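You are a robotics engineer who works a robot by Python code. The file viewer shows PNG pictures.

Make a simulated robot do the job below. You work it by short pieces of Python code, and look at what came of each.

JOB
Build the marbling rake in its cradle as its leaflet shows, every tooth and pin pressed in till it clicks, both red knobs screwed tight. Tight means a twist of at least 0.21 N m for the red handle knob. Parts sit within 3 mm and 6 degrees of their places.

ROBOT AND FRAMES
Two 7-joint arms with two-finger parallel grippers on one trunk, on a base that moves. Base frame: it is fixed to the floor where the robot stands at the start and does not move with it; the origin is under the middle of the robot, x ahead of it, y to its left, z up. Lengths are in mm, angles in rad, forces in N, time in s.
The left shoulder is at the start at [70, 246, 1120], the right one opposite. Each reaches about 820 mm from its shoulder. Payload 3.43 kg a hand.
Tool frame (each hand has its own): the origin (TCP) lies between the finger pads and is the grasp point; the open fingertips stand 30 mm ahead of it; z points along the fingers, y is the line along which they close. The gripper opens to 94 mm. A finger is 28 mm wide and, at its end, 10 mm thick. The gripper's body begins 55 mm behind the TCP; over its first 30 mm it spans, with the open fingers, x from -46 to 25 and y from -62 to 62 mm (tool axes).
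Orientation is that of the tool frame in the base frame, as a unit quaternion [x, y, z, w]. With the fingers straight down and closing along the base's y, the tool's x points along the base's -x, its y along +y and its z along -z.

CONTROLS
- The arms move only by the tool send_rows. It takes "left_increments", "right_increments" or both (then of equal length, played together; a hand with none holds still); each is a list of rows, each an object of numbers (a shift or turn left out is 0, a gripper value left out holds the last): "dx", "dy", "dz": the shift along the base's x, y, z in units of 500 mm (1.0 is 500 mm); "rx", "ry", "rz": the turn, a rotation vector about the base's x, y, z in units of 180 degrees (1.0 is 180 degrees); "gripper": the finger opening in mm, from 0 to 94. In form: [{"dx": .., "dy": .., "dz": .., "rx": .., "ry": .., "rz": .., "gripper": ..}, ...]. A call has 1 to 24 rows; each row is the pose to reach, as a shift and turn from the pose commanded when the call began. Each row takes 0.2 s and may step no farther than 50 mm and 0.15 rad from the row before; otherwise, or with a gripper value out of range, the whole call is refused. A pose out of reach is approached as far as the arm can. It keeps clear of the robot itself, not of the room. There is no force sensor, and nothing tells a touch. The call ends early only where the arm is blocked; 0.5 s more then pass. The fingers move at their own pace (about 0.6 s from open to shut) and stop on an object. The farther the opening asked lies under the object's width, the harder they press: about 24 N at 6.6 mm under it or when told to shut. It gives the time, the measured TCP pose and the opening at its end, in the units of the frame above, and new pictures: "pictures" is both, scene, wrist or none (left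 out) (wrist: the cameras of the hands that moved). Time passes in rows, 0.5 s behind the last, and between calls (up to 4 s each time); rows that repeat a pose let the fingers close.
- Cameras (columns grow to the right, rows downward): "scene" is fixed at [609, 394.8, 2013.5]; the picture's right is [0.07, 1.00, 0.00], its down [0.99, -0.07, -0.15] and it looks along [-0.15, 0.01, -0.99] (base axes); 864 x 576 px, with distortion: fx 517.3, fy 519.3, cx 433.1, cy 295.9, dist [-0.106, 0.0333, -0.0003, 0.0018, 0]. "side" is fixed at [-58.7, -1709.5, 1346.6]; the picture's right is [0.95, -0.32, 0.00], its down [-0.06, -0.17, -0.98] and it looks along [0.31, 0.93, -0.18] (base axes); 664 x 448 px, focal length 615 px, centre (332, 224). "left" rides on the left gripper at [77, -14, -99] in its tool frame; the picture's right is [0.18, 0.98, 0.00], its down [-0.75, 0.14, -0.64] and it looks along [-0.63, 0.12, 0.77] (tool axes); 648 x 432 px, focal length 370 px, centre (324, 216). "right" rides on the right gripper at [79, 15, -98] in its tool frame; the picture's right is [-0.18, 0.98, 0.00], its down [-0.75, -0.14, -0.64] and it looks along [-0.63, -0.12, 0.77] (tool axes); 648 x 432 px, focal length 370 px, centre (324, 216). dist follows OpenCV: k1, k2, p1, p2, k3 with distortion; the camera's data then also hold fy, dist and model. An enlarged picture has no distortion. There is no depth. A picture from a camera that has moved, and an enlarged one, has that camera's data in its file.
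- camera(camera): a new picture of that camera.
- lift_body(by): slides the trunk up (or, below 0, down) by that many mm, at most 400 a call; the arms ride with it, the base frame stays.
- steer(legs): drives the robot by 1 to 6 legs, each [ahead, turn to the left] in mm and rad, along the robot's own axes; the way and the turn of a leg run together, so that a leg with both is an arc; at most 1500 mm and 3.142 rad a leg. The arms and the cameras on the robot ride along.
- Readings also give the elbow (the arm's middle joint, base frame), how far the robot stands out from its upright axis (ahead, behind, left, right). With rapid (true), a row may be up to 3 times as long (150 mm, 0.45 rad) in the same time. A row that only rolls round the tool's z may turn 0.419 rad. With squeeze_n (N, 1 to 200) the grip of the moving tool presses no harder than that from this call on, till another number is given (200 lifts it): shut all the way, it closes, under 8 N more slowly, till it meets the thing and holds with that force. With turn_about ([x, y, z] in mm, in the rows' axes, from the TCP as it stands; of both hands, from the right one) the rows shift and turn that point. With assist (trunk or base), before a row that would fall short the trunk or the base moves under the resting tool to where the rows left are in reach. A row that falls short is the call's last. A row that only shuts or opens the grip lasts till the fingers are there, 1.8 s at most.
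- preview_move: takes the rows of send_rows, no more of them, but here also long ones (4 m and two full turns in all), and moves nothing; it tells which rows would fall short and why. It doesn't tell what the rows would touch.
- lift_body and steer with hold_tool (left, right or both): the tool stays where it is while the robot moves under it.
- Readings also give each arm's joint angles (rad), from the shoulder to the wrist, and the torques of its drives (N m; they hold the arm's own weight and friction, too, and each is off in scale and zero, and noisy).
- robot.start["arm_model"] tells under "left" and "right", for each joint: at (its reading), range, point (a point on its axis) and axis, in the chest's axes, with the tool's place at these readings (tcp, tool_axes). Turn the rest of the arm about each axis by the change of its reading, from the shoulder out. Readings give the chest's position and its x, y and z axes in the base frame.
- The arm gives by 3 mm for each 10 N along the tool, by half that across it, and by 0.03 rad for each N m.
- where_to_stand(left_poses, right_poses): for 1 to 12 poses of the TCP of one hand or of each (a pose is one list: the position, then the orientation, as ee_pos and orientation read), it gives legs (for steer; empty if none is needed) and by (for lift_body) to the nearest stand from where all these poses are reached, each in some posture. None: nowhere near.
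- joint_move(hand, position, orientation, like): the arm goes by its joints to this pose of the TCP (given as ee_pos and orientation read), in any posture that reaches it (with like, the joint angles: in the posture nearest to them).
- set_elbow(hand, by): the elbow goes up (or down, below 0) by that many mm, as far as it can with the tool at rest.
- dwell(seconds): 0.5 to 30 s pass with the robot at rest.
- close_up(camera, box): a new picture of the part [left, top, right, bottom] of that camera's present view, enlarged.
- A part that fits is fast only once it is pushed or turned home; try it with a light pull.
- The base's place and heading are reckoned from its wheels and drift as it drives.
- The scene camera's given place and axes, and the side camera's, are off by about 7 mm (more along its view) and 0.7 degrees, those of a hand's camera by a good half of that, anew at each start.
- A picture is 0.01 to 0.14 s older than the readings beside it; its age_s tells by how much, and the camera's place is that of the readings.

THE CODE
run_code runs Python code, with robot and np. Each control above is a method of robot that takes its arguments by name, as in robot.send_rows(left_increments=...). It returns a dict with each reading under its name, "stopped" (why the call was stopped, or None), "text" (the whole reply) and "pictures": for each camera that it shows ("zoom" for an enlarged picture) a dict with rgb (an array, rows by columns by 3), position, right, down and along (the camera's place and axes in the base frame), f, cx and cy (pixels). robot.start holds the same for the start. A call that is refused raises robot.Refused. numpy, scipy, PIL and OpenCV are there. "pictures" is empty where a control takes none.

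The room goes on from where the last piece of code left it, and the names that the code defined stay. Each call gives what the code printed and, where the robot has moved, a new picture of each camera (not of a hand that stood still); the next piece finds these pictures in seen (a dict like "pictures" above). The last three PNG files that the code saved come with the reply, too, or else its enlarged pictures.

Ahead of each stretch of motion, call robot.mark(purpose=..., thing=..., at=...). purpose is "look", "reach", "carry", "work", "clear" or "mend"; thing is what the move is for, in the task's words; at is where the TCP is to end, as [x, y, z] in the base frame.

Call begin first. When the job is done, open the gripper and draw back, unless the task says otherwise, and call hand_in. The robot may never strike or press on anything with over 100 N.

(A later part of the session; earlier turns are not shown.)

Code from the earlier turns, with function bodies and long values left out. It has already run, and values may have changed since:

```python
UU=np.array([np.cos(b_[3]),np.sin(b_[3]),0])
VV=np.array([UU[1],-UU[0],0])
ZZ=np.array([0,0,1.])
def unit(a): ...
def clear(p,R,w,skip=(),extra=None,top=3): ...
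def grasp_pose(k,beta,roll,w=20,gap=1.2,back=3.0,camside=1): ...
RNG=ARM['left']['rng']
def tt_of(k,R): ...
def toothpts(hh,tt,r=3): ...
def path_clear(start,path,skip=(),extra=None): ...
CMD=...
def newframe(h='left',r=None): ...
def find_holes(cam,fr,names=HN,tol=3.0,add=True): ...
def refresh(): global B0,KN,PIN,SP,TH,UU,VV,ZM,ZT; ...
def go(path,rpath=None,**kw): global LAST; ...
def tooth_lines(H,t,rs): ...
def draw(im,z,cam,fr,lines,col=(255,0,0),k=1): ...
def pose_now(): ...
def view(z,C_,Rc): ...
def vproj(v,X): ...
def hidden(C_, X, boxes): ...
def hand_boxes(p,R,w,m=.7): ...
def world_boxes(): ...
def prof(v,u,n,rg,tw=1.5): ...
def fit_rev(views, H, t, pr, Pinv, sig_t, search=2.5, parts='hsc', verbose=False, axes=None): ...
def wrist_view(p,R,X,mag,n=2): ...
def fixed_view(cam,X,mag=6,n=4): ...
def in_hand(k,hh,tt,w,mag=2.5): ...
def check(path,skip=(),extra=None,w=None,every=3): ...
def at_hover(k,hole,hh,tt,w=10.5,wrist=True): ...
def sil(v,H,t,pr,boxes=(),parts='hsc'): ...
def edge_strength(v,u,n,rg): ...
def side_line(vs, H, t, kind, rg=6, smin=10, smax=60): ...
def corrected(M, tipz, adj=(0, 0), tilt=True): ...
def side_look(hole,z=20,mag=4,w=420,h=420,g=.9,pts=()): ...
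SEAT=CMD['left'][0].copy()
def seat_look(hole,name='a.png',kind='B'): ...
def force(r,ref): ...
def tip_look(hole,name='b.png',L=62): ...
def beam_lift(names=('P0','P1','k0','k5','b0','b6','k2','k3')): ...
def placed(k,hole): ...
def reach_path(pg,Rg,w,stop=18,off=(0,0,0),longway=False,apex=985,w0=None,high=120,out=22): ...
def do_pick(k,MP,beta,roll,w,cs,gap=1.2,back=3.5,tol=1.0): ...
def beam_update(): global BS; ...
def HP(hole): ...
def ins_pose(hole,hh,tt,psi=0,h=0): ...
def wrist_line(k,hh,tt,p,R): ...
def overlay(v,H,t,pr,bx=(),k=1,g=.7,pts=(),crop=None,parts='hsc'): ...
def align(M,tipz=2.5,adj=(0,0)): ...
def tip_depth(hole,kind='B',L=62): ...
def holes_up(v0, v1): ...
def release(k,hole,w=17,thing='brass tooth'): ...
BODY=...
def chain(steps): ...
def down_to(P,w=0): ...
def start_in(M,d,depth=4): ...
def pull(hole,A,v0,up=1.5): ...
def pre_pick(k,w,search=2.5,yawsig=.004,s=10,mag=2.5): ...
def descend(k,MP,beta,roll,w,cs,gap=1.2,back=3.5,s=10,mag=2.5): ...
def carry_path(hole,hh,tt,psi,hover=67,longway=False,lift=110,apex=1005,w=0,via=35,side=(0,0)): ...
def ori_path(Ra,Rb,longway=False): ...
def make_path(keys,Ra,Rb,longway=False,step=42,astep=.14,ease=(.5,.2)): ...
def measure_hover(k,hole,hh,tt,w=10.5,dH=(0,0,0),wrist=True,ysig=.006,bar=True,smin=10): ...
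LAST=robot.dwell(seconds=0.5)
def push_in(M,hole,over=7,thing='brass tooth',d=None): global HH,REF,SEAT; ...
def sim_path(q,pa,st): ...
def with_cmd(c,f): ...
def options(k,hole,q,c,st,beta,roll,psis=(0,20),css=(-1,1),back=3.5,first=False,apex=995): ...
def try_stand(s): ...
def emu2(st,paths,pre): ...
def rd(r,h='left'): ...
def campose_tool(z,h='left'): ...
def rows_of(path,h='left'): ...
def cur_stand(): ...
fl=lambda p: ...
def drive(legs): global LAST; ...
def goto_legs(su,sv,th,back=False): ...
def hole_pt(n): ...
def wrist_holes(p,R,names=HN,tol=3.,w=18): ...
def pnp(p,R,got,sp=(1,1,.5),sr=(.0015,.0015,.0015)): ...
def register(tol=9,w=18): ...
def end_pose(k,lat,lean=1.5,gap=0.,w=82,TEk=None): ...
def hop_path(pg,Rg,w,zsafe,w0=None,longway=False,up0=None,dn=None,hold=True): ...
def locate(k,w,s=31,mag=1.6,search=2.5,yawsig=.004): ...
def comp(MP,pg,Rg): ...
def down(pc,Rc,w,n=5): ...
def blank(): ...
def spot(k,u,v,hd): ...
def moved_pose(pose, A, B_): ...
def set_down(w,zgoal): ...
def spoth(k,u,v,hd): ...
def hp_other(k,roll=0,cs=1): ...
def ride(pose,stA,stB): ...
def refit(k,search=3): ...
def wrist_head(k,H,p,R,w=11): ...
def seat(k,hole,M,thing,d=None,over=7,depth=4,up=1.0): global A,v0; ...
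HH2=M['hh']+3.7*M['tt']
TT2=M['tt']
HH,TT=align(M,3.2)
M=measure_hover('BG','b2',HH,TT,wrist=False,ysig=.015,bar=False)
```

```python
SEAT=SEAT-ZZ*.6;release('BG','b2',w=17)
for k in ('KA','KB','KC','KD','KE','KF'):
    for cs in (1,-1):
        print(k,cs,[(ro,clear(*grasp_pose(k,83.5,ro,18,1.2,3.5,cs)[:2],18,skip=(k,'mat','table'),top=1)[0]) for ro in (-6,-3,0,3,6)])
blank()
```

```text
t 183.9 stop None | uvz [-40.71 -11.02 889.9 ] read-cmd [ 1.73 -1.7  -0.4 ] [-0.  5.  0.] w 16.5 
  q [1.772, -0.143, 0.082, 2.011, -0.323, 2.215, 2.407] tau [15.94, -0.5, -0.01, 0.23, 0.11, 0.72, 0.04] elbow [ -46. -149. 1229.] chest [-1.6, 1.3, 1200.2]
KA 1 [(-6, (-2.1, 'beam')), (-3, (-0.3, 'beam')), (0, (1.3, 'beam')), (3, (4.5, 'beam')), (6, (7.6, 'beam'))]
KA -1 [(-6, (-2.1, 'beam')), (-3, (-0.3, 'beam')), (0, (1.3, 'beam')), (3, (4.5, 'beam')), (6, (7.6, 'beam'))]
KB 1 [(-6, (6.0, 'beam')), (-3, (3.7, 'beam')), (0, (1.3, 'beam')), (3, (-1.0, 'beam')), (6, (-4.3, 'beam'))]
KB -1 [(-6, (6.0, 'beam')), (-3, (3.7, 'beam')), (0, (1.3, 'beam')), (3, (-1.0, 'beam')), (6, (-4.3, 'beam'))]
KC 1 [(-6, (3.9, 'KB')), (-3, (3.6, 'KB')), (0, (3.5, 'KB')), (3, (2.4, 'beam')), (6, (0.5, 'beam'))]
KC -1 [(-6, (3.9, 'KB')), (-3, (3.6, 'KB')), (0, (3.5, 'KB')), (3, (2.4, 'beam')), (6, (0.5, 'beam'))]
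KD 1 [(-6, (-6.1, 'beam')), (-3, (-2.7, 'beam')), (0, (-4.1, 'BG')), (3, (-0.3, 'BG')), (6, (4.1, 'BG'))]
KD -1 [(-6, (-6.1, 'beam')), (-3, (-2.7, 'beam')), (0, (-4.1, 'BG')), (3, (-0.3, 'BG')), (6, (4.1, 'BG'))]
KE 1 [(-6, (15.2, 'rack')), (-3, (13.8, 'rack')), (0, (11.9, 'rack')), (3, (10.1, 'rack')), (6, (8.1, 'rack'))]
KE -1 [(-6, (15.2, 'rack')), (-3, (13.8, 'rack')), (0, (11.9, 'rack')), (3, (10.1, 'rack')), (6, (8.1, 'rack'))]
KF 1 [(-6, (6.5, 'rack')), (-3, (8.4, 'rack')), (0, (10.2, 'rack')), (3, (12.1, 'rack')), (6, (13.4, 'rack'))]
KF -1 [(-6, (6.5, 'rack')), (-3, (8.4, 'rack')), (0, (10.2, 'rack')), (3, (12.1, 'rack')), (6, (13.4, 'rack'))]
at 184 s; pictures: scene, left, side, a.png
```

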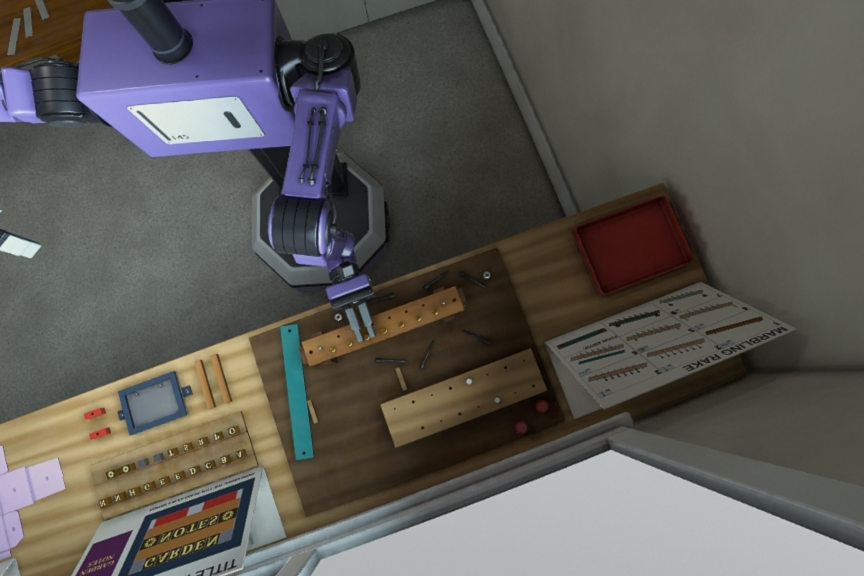

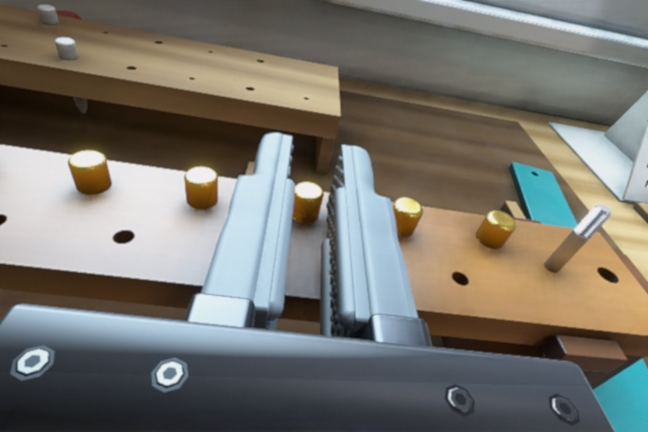

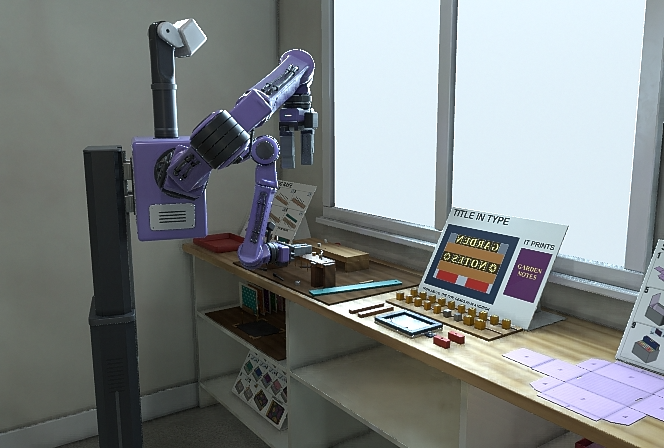

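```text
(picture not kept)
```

```python
for z0,z1 in ((-56,-54),(-70,-57),(-86,-71),(-110,-87),(-160,-111)):
    m=(BODY[:,2]>=z0)&(BODY[:,2]<=z1)
    if m.any(): print(z0,z1,BODY[m].min(0).round(),BODY[m].max(0).round())
for k,ros in (('KD',(5,7,9,11)),('KA',(2,4,6,8)),('KB',(-2,-4,-6,-8)),('KC',(0,-2,-4))):
    for be in (78,83.5,88):
        print(k,be,[(ro,float(grasp_pose(k,be,ro,17,1.2,3.5,1)[2][2].round(1)),clear(*grasp_pose(k,be,ro,17,1.2,3.5,1)[:2],17,skip=(k,'mat','table')+(('KB',) if k=='KC' else ()),top=1)[0]) for ro in ros])
```

```text
-56 -54 [-25. -46. -55.] [ 25.  46. -55.]
-70 -57 [-25. -46. -70.] [ 25.  46. -60.]
-86 -71 [-46. -46. -85.] [ 25.  46. -75.]
-110 -87 [ -46.  -46. -110.] [104.  46. -88.]
-160 -111 [ -51.  -49. -160.] [ 105.   39. -111.]
KD 78 [(5, 30.3, (-0.2, 'BF')), (7, 30.9, (-0.5, 'BF')), (9, 31.5, (0.6, 'BF')), (11, 32.0, (0.6, 'BF'))]
KD 83.5 [(5, 27.9, (2.6, 'BG')), (7, 28.5, (5.6, 'BG')), (9, 29.1, (8.0, 'BF')), (11, 29.6, (8.2, 'BF'))]
KD 88 [(5, 26.5, (2.5, 'BG')), (7, 27.0, (5.5, 'BG')), (9, 27.6, (8.6, 'BG')), (11, 28.2, (11.8, 'BG'))]
KA 78 [(2, 29.5, (1.4, 'beam')), (4, 30.1, (3.6, 'beam')), (6, 30.6, (5.6, 'beam')), (8, 31.2, (8.2, 'beam'))]
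KA 83.5 [(2, 27.1, (3.3, 'beam')), (4, 27.6, (5.5, 'beam')), (6, 28.2, (7.6, 'beam')), (8, 28.8, (10.3, 'beam'))]
KA 88 [(2, 25.6, (4.1, 'beam')), (4, 26.2, (6.7, 'beam')), (6, 26.8, (9.3, 'beam')), (8, 27.3, (12.1, 'beam'))]
KB 78 [(-2, 29.5, (0.9, 'beam')), (-4, 30.1, (2.3, 'beam')), (-6, 30.6, (4.0, 'beam')), (-8, 31.2, (5.5, 'beam'))]
KB 83.5 [(-2, 27.1, (2.8, 'beam')), (-4, 27.6, (4.5, 'beam')), (-6, 28.2, (6.0, 'beam')), (-8, 28.8, (7.9, 'beam'))]
KB 88 [(-2, 25.6, (4.0, 'beam')), (-4, 26.2, (6.0, 'beam')), (-6, 26.8, (6.9, 'leg1')), (-8, 27.3, (7.9, 'leg1'))]
KC 78 [(0, 28.9, (8.6, 'beam')), (-2, 29.5, (11.5, 'beam')), (-4, 30.1, (14.6, 'beam'))]
KC 83.5 [(0, 26.5, (4.7, 'beam')), (-2, 27.1, (8.0, 'beam')), (-4, 27.6, (11.5, 'beam'))]
KC 88 [(0, 25.0, (2.9, 'beam')), (-2, 25.6, (6.5, 'beam')), (-4, 26.2, (10.1, 'beam'))]
at 184 s; pictures: none, as the robot has not moved
```

```python
st1=cur_stand();q0=LAST['left_joint angles'];cc=tuple(CMD['left'])
GP={'KD':(87,8),'KA':(87,6),'KB':(87,-5),'KC':(86,-3),'KE':(87,-2),'KF':(87,2)}
HO={'KD':'k0','KA':'k2','KB':'k5','KC':'k4','KE':'k1','KF':'k3'}
for k in GP:
    o=options(k,HO[k],q0,cc,st1,*GP[k],psis=(0,))
```

```text
KD k0 {'n': 50, 'cs': 1, 'lw': False, 'lw2': False, 'psi': 0, 'mg': array([0.46, 0.27, 1.97, 0.21, 0.87, 0.53, 0.64]), 'sc': 66, 'ez': 1221, 'q': array([ 1.74, -0.11,  0.29,  1.98, -0.39,  2.34,  2.15])}
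  KD k0 {'n': 60, 'cs': -1, 'lw': False, 'lw2': True, 'psi': 0, 'mg': array([0.58, 0.09, 1.67, 0.21, 1.28, 0.6 , 0.63]), 'sc': 35, 'ez': 1189, 'q': array([ 1.77, -0.21,  0.24,  1.98, -0.25,  2.26, -0.86])}
  KA k2 none
  KB k5 none
  KC k4 none
  KE k1 {'n': 38, 'cs': 1, 'lw': False, 'lw2': False, 'psi': 0, 'mg': array([0.45, 0.29, 2.07, 0.15, 0.83, 0.48, 0.64]), 'sc': 72, 'ez': 1221, 'q': array([ 1.74, -0.04,  0.22,  2.04, -0.51,  2.38,  2.16])}
  KF k3 {'n': 38, 'cs': 1, 'lw': False, 'lw2': False, 'psi': 0, 'mg': array([0.04, 0.29, 2.11, 0.06, 0.71, 0.48, 0.61]), 'sc': 72, 'ez': 1173, 'q': array([ 1.57,  0.76,  0.42,  2.13, -1.29,  2.35,  1.66])}
  KF k3 {'n': 45, 'cs': -1, 'lw': False, 'lw2': False, 'psi': 0, 'mg': array([0.36, 0.13, 2.07, 0.06, 1.95, 0.55, 0.64]), 'sc': 33, 'ez': 1217, 'q': array([ 1.74, -0.18, -0.07,  2.13, -0.38,  2.31, -0.59])}
at 184 s; pictures: none, as the robot has not moved
```

```python
print(RNG.round(2))
for k in ('KA','KB','KC'):
    for cs in (1,-1):
        G=grasp_pose(k,*GP[k],18,back=3.5,camside=cs);tt=tt_of(k,G[1])
        for lw in (False,True):
            pa=with_cmd(cc,lambda:reach_path(G[0],G[1],18,stop=0,longway=lw))
            q1,e,mg,sc,ez=sim_path(q0,pa,st1);print(k,cs,lw,len(pa),round(e,1),q1.round(2),mg.round(2),round(sc))
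            if e<30:
              for lw2 in (False,True):
                pb=with_cmd(G,lambda:carry_path(HO[k],G[2],tt,0,hover=0,via=100,longway=lw2,apex=995))
                q2,e,mg,sc,ez=sim_path(q1,pb,st1);print('      ',lw2,len(pb),round(e,1),q2.round(2),mg.round(2),round(sc))
```

```text
[[-1.15  2.97]
 [-0.4   2.57]
 [-2.57  2.57]
 [ 0.03  2.51]
 [-2.86  2.86]
 [-2.86  2.86]
 [-3.    3.  ]]
KA 1 False 21 0.0 [1.86 1.18 0.63 2.07 0.92 1.05 2.48] [0.52 0.29 1.93 0.01 1.91 0.62 0.51] 72
       False 21 43.7 [ 1.52  0.65  0.52  2.1  -1.25  2.43  1.57] [0.73 1.02 1.93 0.   1.61 0.4  0.57] 92
       True 42 919.5 [ 0.57  1.04  1.59  2.1  -1.46  1.86  1.39] [0.85 1.02 0.54 0.   1.4  1.   0.  ] 93
KA 1 True 42 0.0 [ 2.18  0.17 -0.13  2.07 -0.95  0.01 -0.64] [0.26 0.27 2.4  0.01 1.91 0.62 0.64] 32
       False 21 163.1 [ 1.68 -0.4  -0.2   2.1   0.28  1.96 -3.  ] [0.3  0.   2.36 0.   1.81 0.9  0.  ] 0
       True 42 46.5 [ 1.65  0.4   0.33  2.1  -1.06  2.52  1.76] [0.26 0.32 2.24 0.   1.8  0.34 1.24] 39
KA -1 False 22 0.0 [ 2.18  0.18 -0.12  2.07  0.48  0.01  1.07] [0.25 0.29 2.37 0.01 2.22 0.62 0.64] 55
       False 21 47.6 [ 1.76 -0.19  0.04  2.1  -0.33  2.29 -0.68] [0.26 0.1  2.38 0.   2.35 0.57 1.89] 23
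       True 42 448.2 [-0.28  0.72  2.56  2.1  -1.55  1.25  3.  ] [0.22 0.46 0.   0.   1.31 1.1  0.  ] 23
KA -1 True 41 761.7 [-0.29  1.52  2.57  2.22  0.74  0.85  3.  ] [0.82 0.29 0.   0.   1.99 0.62 0.  ] 72
KB 1 False 20 0.0 [ 2.18  0.27 -0.24  2.02  0.51 -0.07  1.32] [0.23 0.29 2.22 0.01 2.24 0.62 0.64] 66
       False 21 55.2 [ 1.69  1.01  0.23  2.15 -1.38  2.14  1.84] [0.07 0.54 2.16 0.   1.48 0.71 1.02] 75
       True 43 58.4 [ 1.49 -0.4  -0.5   2.15  0.    2.08 -3.  ] [0.26 0.   2.07 0.   2.26 0.76 0.  ] 25
KB 1 True 43 768.8 [-0.26  1.35  2.57  1.98  0.93  1.35  3.  ] [0.89 0.29 0.   0.01 1.93 0.62 0.  ] 72
KB -1 False 23 0.0 [1.99 1.32 0.5  2.02 0.97 1.07 2.64] [0.44 0.29 2.06 0.01 1.88 0.62 0.36] 72
       False 21 285.3 [ 2.48  2.57  0.21  2.16  0.67 -0.06  2.5 ] [0.45 0.   1.97 0.   1.92 1.22 0.  ] 129
       True 43 55.3 [ 1.27  1.33  0.76  2.15 -1.45  1.83 -1.36] [0.68 0.64 1.57 0.   1.42 1.03 0.43] 138
KB -1 True 40 0.0 [ 2.21  0.41 -0.18  2.02 -1.07 -0.13 -0.3 ] [0.28 0.29 2.3  0.01 1.79 0.62 0.64] 37
       False 21 54.6 [ 1.68 -0.02 -0.23  2.15 -0.66  2.44 -0.59] [0.32 0.21 2.15 0.   1.8  0.42 2.4 ] 29
       True 43 347.1 [-0.7  -0.15 -2.57  2.23 -0.58 -0.   -2.51] [0.28 0.   0.   0.   1.41 1.16 0.  ] -28
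KC 1 False 27 9.9 [ 2.37  0.78 -0.36  1.94 -0.77 -0.28  1.05] [0.1  0.29 2.01 0.   2.09 0.62 0.64] 72
       False 27 53.5 [ 1.7   0.73  0.21  2.16 -1.25  2.34  1.82] [0.08 0.79 1.95 0.   1.61 0.5  1.06] 112
       True 36 90.6 [ 1.58 -0.4  -0.38  2.16  0.08  2.02 -3.  ] [0.1  0.   1.92 0.   1.73 0.84 0.  ] 33
KC 1 True 36 70.3 [ 2.88  2.57  0.46  1.94 -0.25  2.26  3.  ] [0.09 0.   2.01 0.   2.3  0.31 0.  ] 72
KC -1 False 18 8.9 [ 2.07  0.24 -0.55  1.94  1.43 -0.49  2.5 ] [0.02 0.29 1.87 0.   1.43 0.62 0.29] 72
       False 27 151.9 [ 2.61  2.22 -0.35  2.16  2.3  -1.17  2.21] [0.   0.34 1.85 0.   0.   1.29 0.29] 67
       True 36 151.3 [ 1.46  1.13  0.56  2.18  2.86 -1.99 -3.  ] [0.   0.2  1.86 0.   0.   0.87 0.  ] 34
KC -1 True 47 10.0 [ 2.11  0.3  -0.52  1.94 -2.05  0.42 -0.81] [0.33 0.28 1.89 0.   0.59 0.63 0.64] 37
       False 27 52.7 [ 1.74  0.07 -0.08  2.16 -0.71  2.43 -0.78] [0.39 0.35 1.87 0.   0.73 0.43 2.13] 51
       True 36 73.4 [ 1.74  0.04 -0.09  2.16 -1.97 -2.42 -2.04] [0.   0.44 1.89 0.   0.   0.43 0.75] 82
at 184 s; pictures: none, as the robot has not moved
```

```python
def reach2(c,pg,Rg,w,stop=18,lw=False,dv=0,du=0,apex=960,high=95,w0=17,out=22,up2=45,fr=.55):
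    p0,Ra=c;ps=pg-Rg[:,2]*stop;k1=p0+ZZ*out-Ra[:,2]*3;k2=p0+ZZ*up2+VV*dv*.1;k4=ps-Rg[:,2]*high;mid=(k2+k4)/2+dv*VV+du*UU;mid[2]=apex
    keys=[(p0,0,0,w0),(k1,0,0,w0),(k2,.06,0.02,w0),(mid,.6,fr,w),(k4,1,1,w),(ps-Rg[:,2]*35,1,1,w),(ps,1,1,w)]
    path=make_path(keys,Ra,Rg,lw);return path+[path[-1]]
def carry2(c,hole,hh,tt,psi=0,hover=67,lw=False,lift=110,apex=975,via=25,dv=0,du=0,side=(0,0),fr=.6):
    p0,Ra=c;pb,Rb=ins_pose(hole,hh,tt,psi,hover);sd=side[0]*UU+side[1]*VV
    k1=p0-Ra[:,2]*35+sd*.5;k2=p0-Ra[:,2]*lift+sd;mid=(k2+pb)/2+dv*VV+du*UU;mid[2]=apex
    keys=[(p0,0,0,0),(k1,0,0,0),(k2,0.02,0.02,0),(mid,.55,fr,0),(pb+ZZ*via+VV*dv*.15,1,1,0),(pb,1,1,0)]
    path=make_path(keys,Ra,Rb,lw);return path+[path[-1]]
def plen(c,pa):
    P=np.array([c[0]]+[x[0] for x in pa]);return np.linalg.norm(np.diff(P,axis=0),axis=1).sum()
def best_reach(k,G,q,c,prev=None,w=17,lws=(False,),verbose=True):
    out=[]
    for lw in lws:
      for dv in (0,30,60):
        for apex in (945,965):
          for high in (90,110):
            pa=reach2(c,G[0],G[1],w,lw=lw,dv=dv,apex=apex,high=high)
            q1,e,mg,sc,ez=sim_path(q,pa+[(G[0],G[1],w)],st1)
            if e>1 or mg.min()<.05: continue
            cl=path_clear(c,pa,('mat','table',k),None);cm=min(cl[2:-3])
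            out.append(dict(lw=lw,dv=dv,apex=apex,high=high,n=len(pa),L=round(plen(c,pa)),mg=round(mg.min(),2),sc=round(sc),cl=cm,q=q1,pa=pa))
    out.sort(key=lambda o:o['L']+12*o['n']-6*min(o['cl'][0],22)-300*min(o['mg'],.15))
    if verbose:
        for o in out[:2]: print('  reach',{a:b for a,b in o.items() if a!='pa'})
    return out
def best_carry(k,hole,c,hh,tt,q,psi=0,lws=(False,),verbose=True,side=(0,0)):
    out=[];ex=toothpts(hh,tt,3)
    for lw in lws:
      for dv in (0,30,60,90):
        for apex in (965,990):
          for lift in (100,120):
            pa=carry2(c,hole,hh,tt,psi,lw=lw,dv=dv,apex=apex,lift=lift,side=side)
            q1,e,mg,sc,ez=sim_path(q,pa+[ins_pose(hole,hh,tt,psi,30)+(0,),ins_pose(hole,hh,tt,psi,0)+(0,)],st1)
            if e>1 or mg.min()<.04: continue
            cl=path_clear(c,[(a,b,11) for a,b,_ in pa],('mat','table',k),ex);cm=min(cl[2:-4])
            out.append(dict(lw=lw,dv=dv,apex=apex,lift=lift,n=len(pa),L=round(plen(c,pa)),mg=round(mg.min(),2),sc=round(sc),cl=cm,q=q1,pa=pa))
    out.sort(key=lambda o:o['L']+12*o['n']-6*min(o['cl'][0],22)-300*min(o['mg'],.15))
    if verbose:
        for o in out[:2]: print('  carry',{a:b for a,b in o.items() if a!='pa'})
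    return out
import time;t0=time.time()
for k,cs in (('KA',1),('KA',-1),('KB',1)):
    G=grasp_pose(k,*GP[k],17,back=3.5,camside=cs);print(k,cs)
    o=best_reach(k,G,q0,cc)
    if o: o2=best_carry(k,HO[k],G[:2],G[2],tt_of(k,G[1]),o[0]['q'])
    print(time.time()-t0)
```

```text
KA 1
  reach {'lw': False, 'dv': 30, 'apex': 945, 'high': 90, 'n': 21, 'L': 245, 'mg': np.float64(0.15), 'sc': 72, 'cl': (23.9, 'beam'), 'q': array([1.84, 1.2 , 0.66, 2.07, 0.91, 1.06, 2.47])}
  reach {'lw': False, 'dv': 30, 'apex': 945, 'high': 110, 'n': 21, 'L': 259, 'mg': np.float64(0.14), 'sc': 72, 'cl': (24.0, 'beam'), 'q': array([1.84, 1.19, 0.65, 2.07, 0.91, 1.06, 2.47])}
  carry {'lw': False, 'dv': 60, 'apex': 965, 'lift': 100, 'n': 20, 'L': 246, 'mg': np.float64(0.1), 'sc': 109, 'cl': (19.9, 'beam'), 'q': array([ 1.55,  0.61,  0.48,  2.1 , -1.23,  2.45,  1.6 ])}
  carry {'lw': False, 'dv': 60, 'apex': 990, 'lift': 100, 'n': 20, 'L': 259, 'mg': np.float64(0.07), 'sc': 109, 'cl': (25.4, 'BG'), 'q': array([ 1.54,  0.63,  0.49,  2.1 , -1.24,  2.44,  1.59])}
22.21446204185486
KA -1
  reach {'lw': False, 'dv': 30, 'apex': 945, 'high': 90, 'n': 21, 'L': 245, 'mg': np.float64(0.15), 'sc': 60, 'cl': (24.1, 'beam'), 'q': array([ 2.18,  0.18, -0.12,  2.07,  0.32,  0.01,  1.23])}
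  reach {'lw': False, 'dv': 0, 'apex': 945, 'high': 90, 'n': 21, 'L': 238, 'mg': np.float64(0.07), 'sc': 61, 'cl': (24.1, 'beam'), 'q': array([ 2.18,  0.18, -0.12,  2.07,  0.33,  0.01,  1.22])}
  carry {'lw': False, 'dv': 60, 'apex': 965, 'lift': 100, 'n': 20, 'L': 246, 'mg': np.float64(0.1), 'sc': 28, 'cl': (19.9, 'beam'), 'q': array([ 1.76, -0.19,  0.04,  2.1 , -0.33,  2.29, -0.68])}
  carry {'lw': False, 'dv': 60, 'apex': 990, 'lift': 100, 'n': 20, 'L': 259, 'mg': np.float64(0.07), 'sc': 24, 'cl': (25.4, 'BG'), 'q': array([ 1.76, -0.19,  0.04,  2.1 , -0.33,  2.29, -0.68])}
45.926262855529785
KB 1
  reach {'lw': False, 'dv': 30, 'apex': 945, 'high': 90, 'n': 20, 'L': 284, 'mg': np.float64(0.15), 'sc': 72, 'cl': (10.2, 'leg1'), 'q': array([ 2.18,  0.28, -0.24,  2.02,  0.4 , -0.07,  1.43])}
  reach {'lw': False, 'dv': 30, 'apex': 945, 'high': 110, 'n': 20, 'L': 297, 'mg': np.float64(0.15), 'sc': 68, 'cl': (10.3, 'beam'), 'q': array([ 2.18,  0.28, -0.24,  2.02,  0.42, -0.07,  1.41])}
  carry {'lw': False, 'dv': 60, 'apex': 965, 'lift': 100, 'n': 19, 'L': 222, 'mg': np.float64(0.07), 'sc': 80, 'cl': (12.3, 'stud1'), 'q': array([ 1.62,  1.12,  0.33,  2.15, -1.41,  2.04,  1.82])}
  carry {'lw': False, 'dv': 60, 'apex': 965, 'lift': 120, 'n': 20, 'L': 228, 'mg': np.float64(0.07), 'sc': 75, 'cl': (12.7, 'stud1'), 'q': array([ 1.63,  1.12,  0.32,  2.15, -1.41,  2.05,  1.82])}
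72.4027988910675
at 184 s; pictures: none, as the robot has not moved
```

```python
refit('KD');k='KD'
G=grasp_pose(k,*GP[k],17,1.2,3.5,1);print(G[2],clear(G[0],G[1],17,skip=(k,'mat','table'),top=4))
o=best_reach(k,G,q0,cc);path=o[0]['pa']
o2=best_carry(k,'k0',G[:2],G[2],tt_of(k,G[1]),o[0]['q'])
s=check(path,skip=('mat','table'));blank()
```

```text
KD moved [-0.2 -0.1 -0. ] -0.001 (108, 0.83)
[-11.64  -0.    27.3 ] [(6.8, 'BG'), (8.3, 'beam'), (12.9, 'BF'), (22.7, 'BA')]
  reach {'lw': False, 'dv': 0, 'apex': 945, 'high': 90, 'n': 24, 'L': 216, 'mg': np.float64(0.27), 'sc': 66, 'cl': (11.8, 'beam'), 'q': array([ 1.74,  0.41,  0.58,  1.2 ,  1.95,  1.12, -1.57])}
  reach {'lw': False, 'dv': 30, 'apex': 945, 'high': 90, 'n': 24, 'L': 222, 'mg': np.float64(0.3), 'sc': 72, 'cl': (11.8, 'beam'), 'q': array([ 1.74,  0.41,  0.58,  1.2 ,  1.95,  1.13, -1.57])}
  carry {'lw': False, 'dv': 0, 'apex': 965, 'lift': 100, 'n': 24, 'L': 246, 'mg': np.float64(0.24), 'sc': 67, 'cl': (19.3, 'beam'), 'q': array([ 1.74, -0.12,  0.28,  1.98, -0.38,  2.33,  2.16])}
  carry {'lw': False, 'dv': 0, 'apex': 965, 'lift': 120, 'n': 24, 'L': 255, 'mg': np.float64(0.24), 'sc': 67, 'cl': (20.3, 'beam'), 'q': array([ 1.74, -0.12,  0.28,  1.98, -0.38,  2.33,  2.15])}
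24 rows; clear: BG:3 BG:20 BG:28 BG:28 BG:26 BG:25 BG:24 BG:23 BG:23 BG:23 BG:23 BG:24 BG:25 BG:26 BG:28 BG:30 BG:32 beam:31 beam:28 beam:17 beam:12 beam:11 beam:11 beam:11
  sim err 0.0 min margin [0.55 0.3  1.99 0.27 0.86 0.63 0.64] end [ 1.79  0.41  0.57  1.22  1.96  1.15 -1.58] [  96.77 -121.14 1234.04]
   every row is in reach
at 184 s; pictures: scene, side, a.png
```

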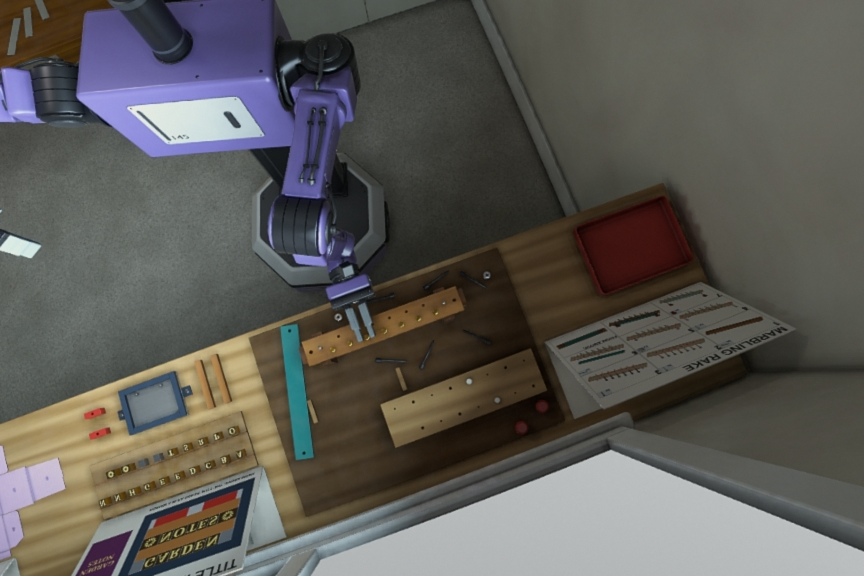

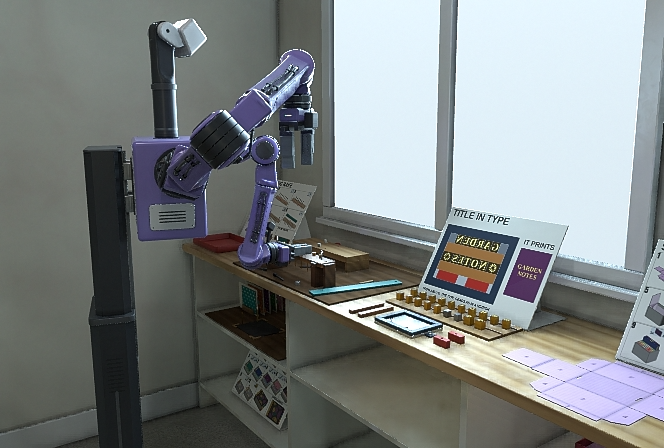

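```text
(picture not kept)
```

```python
path=reach2(cc,G[0],G[1],17,dv=25,apex=958,high=100,up2=52)
s=check(path,skip=('mat','table'))
if 'every row' in s:
    robot.mark(purpose='reach',thing='black tooth',at=fl(G[0]))
    go(path);MP=pre_pick('KD',16.6,s=15);print(clear(MP[0],MP[1],17,skip=('KD',)))
```

```text
25 rows; clear: BG:2 BG:23 BG:35 BG:37 BG:37 BG:38 BG:38 BG:40 BG:41 BG:42 BG:43 BG:45 BG:46 BG:47 BG:48 BG:48 BG:49 BF:46 beam:42 beam:34 beam:17 beam:12 beam:11 beam:11 beam:11
  sim err 0.0 min margin [0.55 0.3  1.99 0.28 0.87 0.63 0.64] end [ 1.78  0.42  0.58  1.22  1.95  1.15 -1.57] [  97.57 -121.12 1233.44]
   every row is in reach
t 189.8 stop None | uvz [-53.63  62.9  838.  ] read-cmd [-0.83  0.5  -0.2 ] [ 2. -2.  1.] w 16.5 
  q [1.81, 0.38, 0.513, 1.23, 2.033, 1.114, -1.58] tau [22.54, -0.67, 3.58, -2.55, 0.03, 0.01, 0.08] elbow [  89. -126. 1239.] chest [0.2, 0.3, 1199.6]
pose-cmd [-1.   -0.4  -0.94] [ 2.6 -0.9  1. ] tooth shift [1.43 0.93 0.  ] yaw mrad -2.8 (35, 0.72)
[(9.7, 'beam'), (17.2, 'BG'), (17.9, 'mat')]
at 190 s; pictures: scene, left, side, a.png
```

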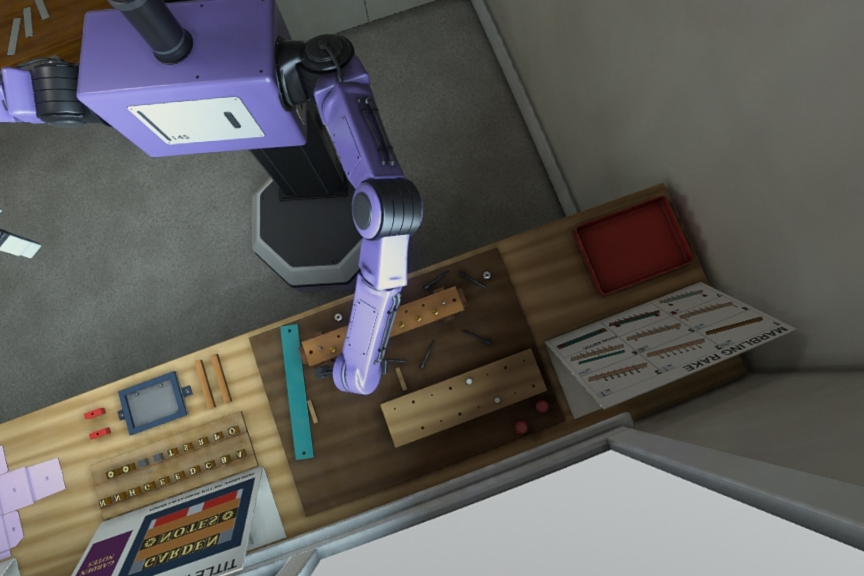

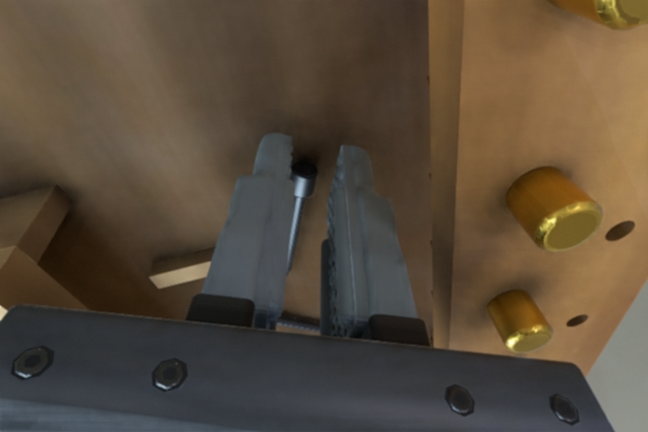

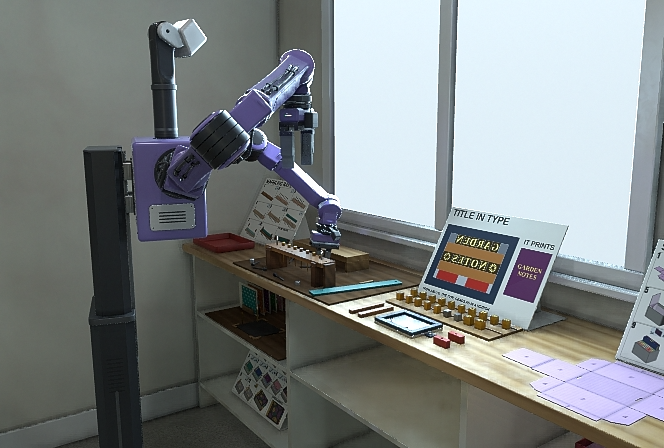

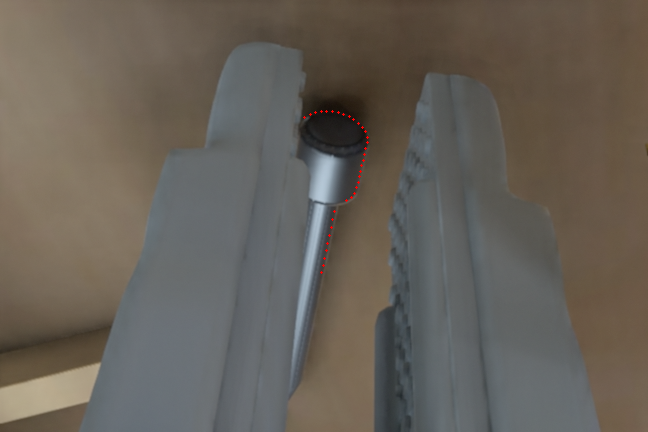

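```python
HH,TT=do_pick('KD',MP,87,8,17,1,gap=1.2,back=3.3,tol=1.2)
print(HH,TT,LAST['left_gripper_width']);TT=unit(TT+[0,0,-.04])
path=carry2(tuple(CMD['left']),'k0',HH,TT,0,hover=68,dv=15,apex=975,lift=110,side=(0,8))
s=check(path,skip=('KD','mat','table'),extra=toothpts(HH,TT,3),w=11)
print(clear(*ins_pose('k0',HH,TT,0,0),17,skip=('KD',),top=5));blank()
```

```text
t 190.9 stop None | uvz [-53.58  63.44 821.  ] read-cmd [-0.25 -1.05 -0.32] [ 6. -2. -4.] w 16.5 
  q [1.763, 0.374, 0.52, 1.194, 2.032, 1.098, -1.59] tau [21.41, -1.74, 3.74, -3.11, 0.04, 0.0, 0.05] elbow [  91. -122. 1228.] chest [0.3, 0.4, 1199.6]
head in tool [-12.05   0.49  27.96] wanted [-11.44  -0.    27.3 ] (49, 0.69)
t 191.6 stop None | uvz [-53.44  62.96 820.8 ] read-cmd [-0.75 -1.05 -0.52] [ 6. -2. -4.] w 10.6 
  q [1.765, 0.374, 0.52, 1.196, 2.03, 1.096, -1.588] tau [21.47, -1.89, 3.77, -2.75, 0.13, 0.16, 0.03] elbow [  91. -122. 1228.] chest [0.3, 0.3, 1199.6]
[-12.05   0.    27.96] [-1.    0.    0.05] 10.6
24 rows; clear: rest1:9 beam:21 beam:29 beam:38 beam:44 beam:49 BF:53 BA:53 BA:47 BA:42 BA:38 BA:34 BG:32 BG:27 BG:23 BG:20 BG:21 BF:21 BF:18 BF:18 BF:21 beam:14 beam:6 beam:6
  sim err 0.0 min margin [0.55 0.25 2.03 0.25 0.84 0.53 0.79] end [ 1.97 -0.14  0.32  2.17 -0.31  2.33  2.17] [ -49.26 -160.18 1284.95]
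   every row is in reach
[(3.9, 'beam'), (12.0, 'leg-1'), (15.6, 'BE'), (15.6, 'BF'), (23.1, 'stud-1')]
at 192 s; pictures: scene, left, side, a.png
```

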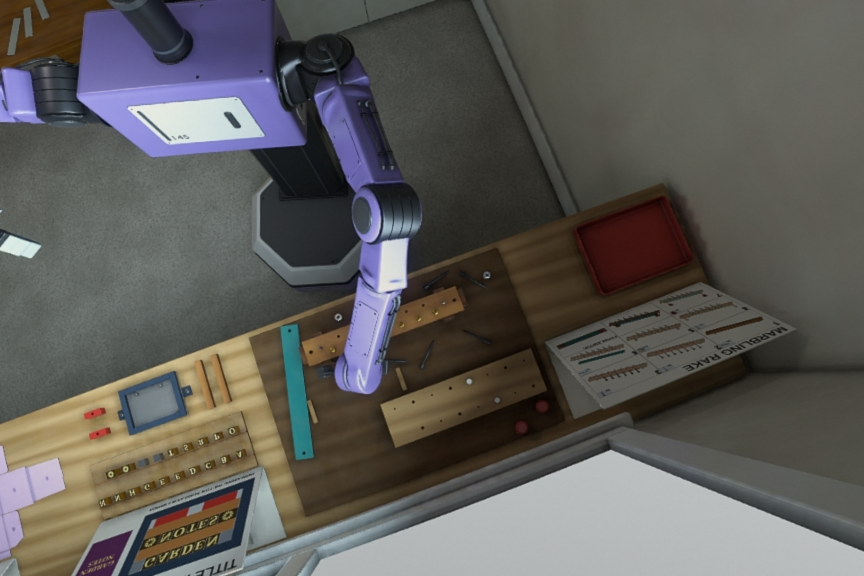

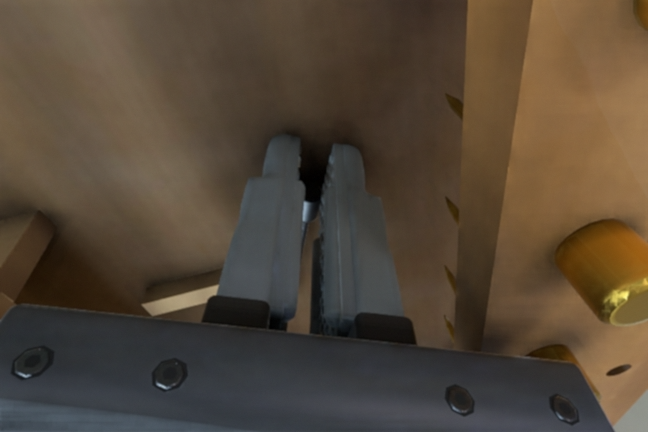

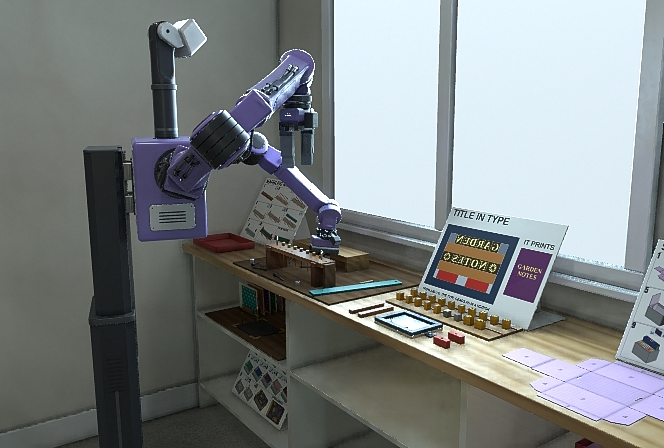

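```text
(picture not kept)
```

```python
path=carry2(tuple(CMD['left']),'k0',HH,TT,0,hover=68,dv=10,apex=987,lift=110,via=32,side=(0,3))
s=check(path,skip=('KD','mat','table'),extra=toothpts(HH,TT,3),w=11)
if 'every row' in s:
    robot.mark(purpose='carry',thing='black tooth',at=fl(ins_pose('k0',HH,TT,0,0)[0]))
    go(path);M=measure_hover('KD','k0',HH,TT,wrist=False,ysig=.015)
```

```text
24 rows; clear: rest1:9 beam:18 beam:25 beam:35 beam:43 BF:47 BF:51 BA:54 BA:50 BA:48 BA:45 BA:43 BG:42 BG:37 BG:33 BG:31 BG:31 BF:29 BF:26 BF:25 BF:26 beam:14 beam:6 beam:6
  sim err 0.0 min margin [0.51 0.24 2.03 0.23 0.84 0.53 0.79] end [ 1.97 -0.14  0.32  2.17 -0.3   2.33  2.18] [ -49.86 -160.55 1285.12]
   every row is in reach
t 196.8 stop None | uvz [-101.22  -39.63  955.3 ] read-cmd [ 0.12 -1.13 -2.22] [ 2.  0. -7.] w 10.6 
  q [2.004, -0.241, 0.284, 2.161, -0.161, 2.232, 2.313] tau [14.77, 1.69, 0.17, -0.45, -0.14, 0.66, 0.02] elbow [ -71. -178. 1290.] chest [-1.7, 1.9, 1198.5]
bar shift [0.17 0.54 0.06] n 7 res 0.12
readings: tip-hole [-0.86 -0.03  4.03] pose-cmd [ 0.19 -0.59 -2.  ] [ 2.8 -0.1 -6.1]
side line 1.28 -0.018 0.95 | head-hole [-1.35 -1.92 71.98] tip-hole [-1.25  0.71  4.03] tilt mrad [ 1. 39.] vs readings [-0.32 -1.83 -0.05] (142, 0.67)
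at 197 s; pictures: scene, left, side, a.png
```

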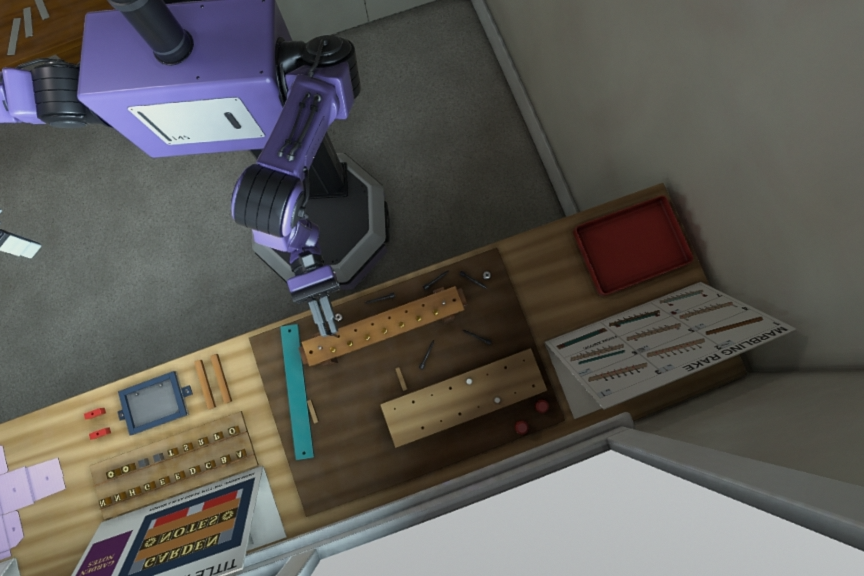

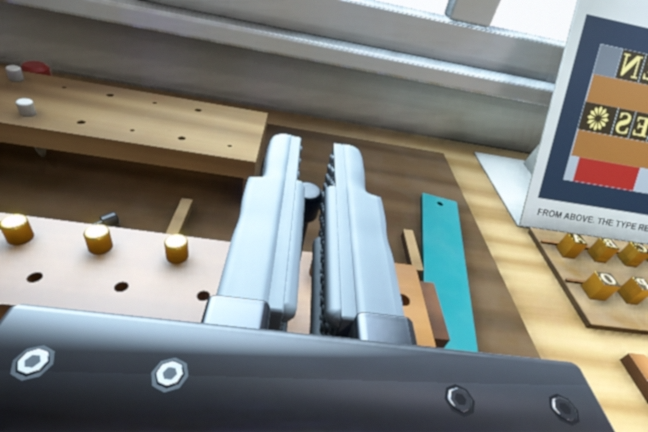

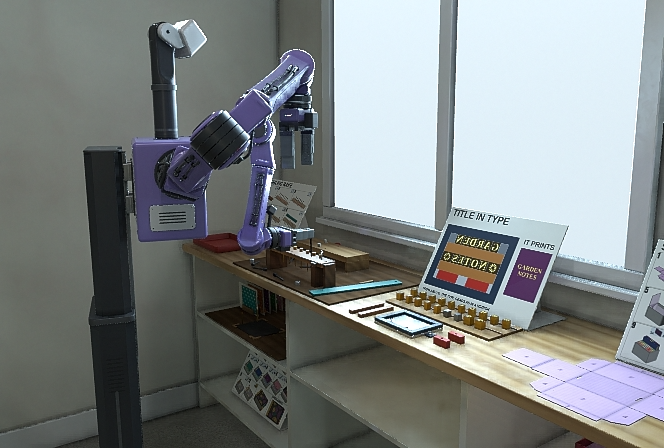

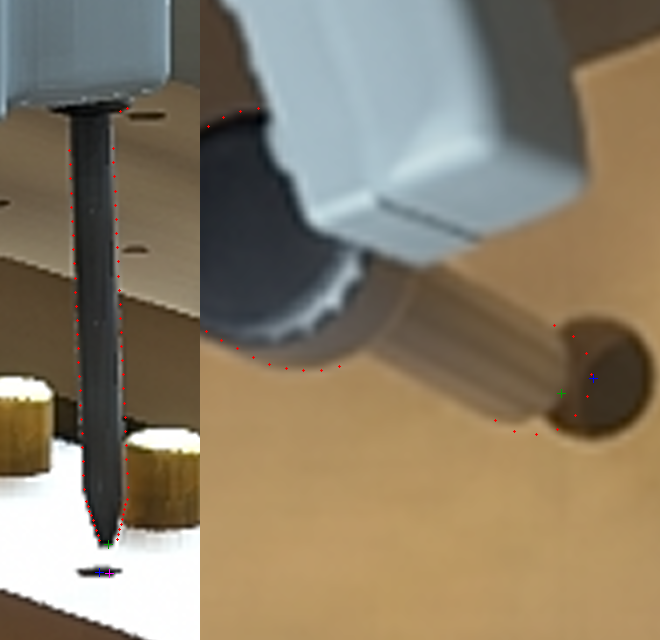

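```python
HH,TT=align(M,2.5);M=measure_hover('KD','k0',HH,TT,wrist=False,ysig=.015,bar=False)
```

```text
shift [ 1.37  2.42 -0.49]
t 197.6 stop None | uvz [-99.85 -37.23 956.4 ] read-cmd [ 0.1  -1.14 -0.63] [-1. -0. -5.] w 10.6 
  q [2.018, -0.195, 0.297, 2.175, -0.164, 2.182, 2.314] tau [14.6, 2.63, 0.61, -0.19, -0.03, 0.52, 0.07] elbow [ -58. -174. 1296.] chest [-1.7, 1.4, 1198.6]
readings: tip-hole [-0.46  0.02  3.39] pose-cmd [ 0.32 -0.85 -1.1 ] [ 0.3 -0.5 -5.7]
side line 0.74 -0.014 1.02 | head-hole [ 0.66  0.35 70.77] tip-hole [0.81 0.52 2.77] tilt mrad [2. 2.] vs readings [ 0.97  0.31 -0.62] (133, 0.71)
at 198 s; pictures: scene, left, side, a.png
```

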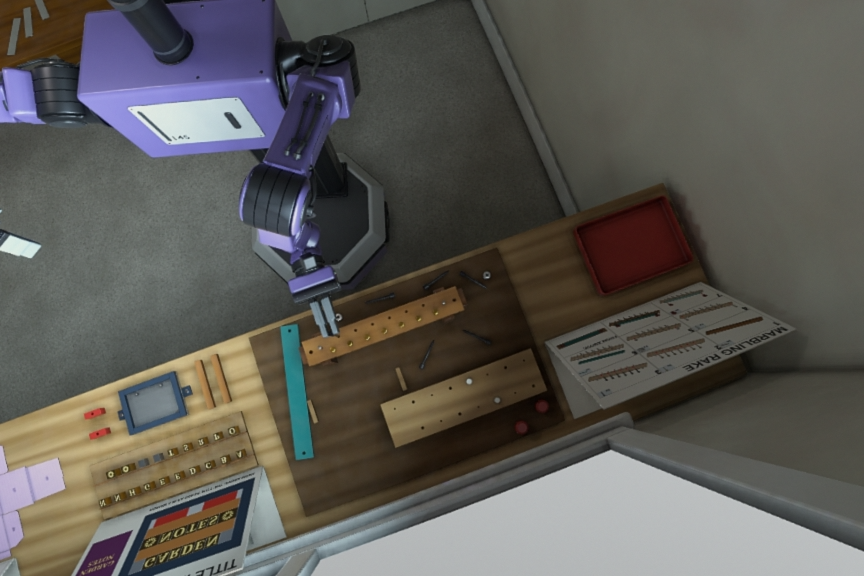

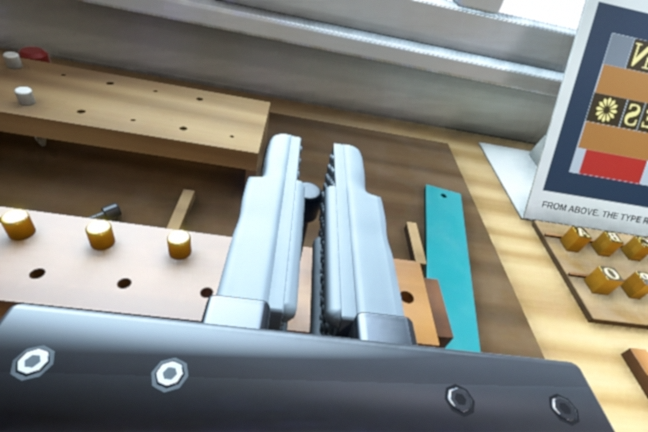

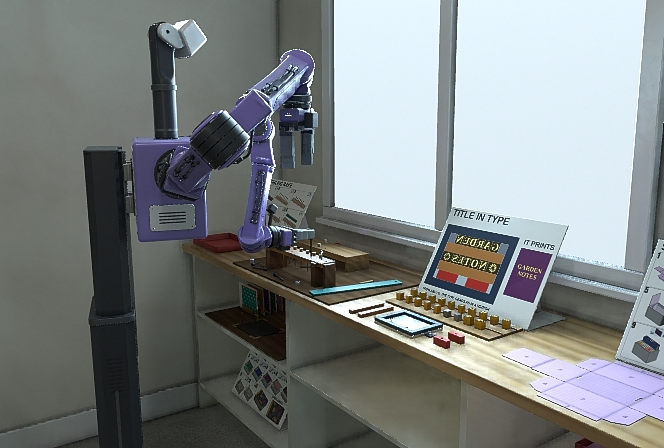

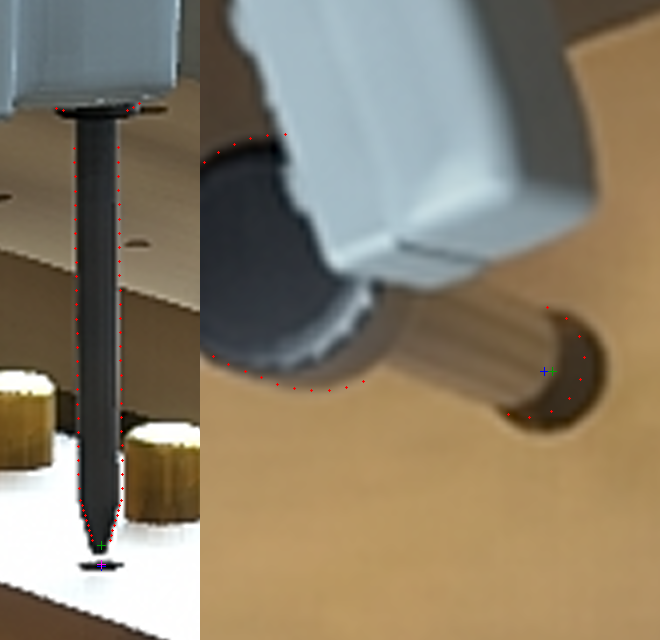

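```python
M['H']=M['H']-UU*1.0-VV*.5-ZZ*.8;M['hh']=M['R'].T@(M['H']-M['p'])
ok=seat('KD','k0',M,'black tooth',d=(0.4,0.4),over=7.5,up=0.3)
```

```text
t 198.6 stop None | uvz [-99.75 -37.93 951.  ] read-cmd [-0.87 -1.74 -0.06] [ 1.  0. -6.] w 10.6 
  q [2.002, -0.201, 0.291, 2.164, -0.166, 2.189, 2.316] tau [14.78, 1.39, 0.44, -0.25, -0.07, 0.6, 0.06] elbow [ -61. -173. 1292.] chest [-1.6, 1.6, 1198.6]
start F [ 0.1  0.2 -0.7] short by 0.5
t 200.5 stop None | uvz [-99.47 -37.12 889.4 ] read-cmd [-1.11 -1.17  4.38] [  1. -14.  -2.] w 10.7 
  q [1.765, -0.215, 0.227, 1.97, -0.255, 2.264, 2.285] tau [7.15, -0.16, 1.41, 1.62, 0.07, -1.57, 0.06] elbow [ -67. -162. 1223.] chest [-3.5, -0.2, 1196.8]
F [ 0.7 -0.5 17.2] head underside by readings [ 0.36 -0.28 -2.57]
t 201.4 stop None | uvz [-98.88 -37.36 892.6 ] read-cmd [-1.51 -0.67 -0.22] [-6.  8. -4.] w 10.6 
  q [1.789, -0.195, 0.244, 2.0, -0.253, 2.244, 2.283] tau [17.43, 0.71, 0.76, -0.16, -0.07, 0.8, 0.04] elbow [ -63. -157. 1230.] chest [-2.0, 1.6, 1196.9]
F [ 0.4  1.3 -3.5] bar rose {'P0': 2.03, 'P1': 0.43}
at 201 s; pictures: scene, left, side, a.png
```

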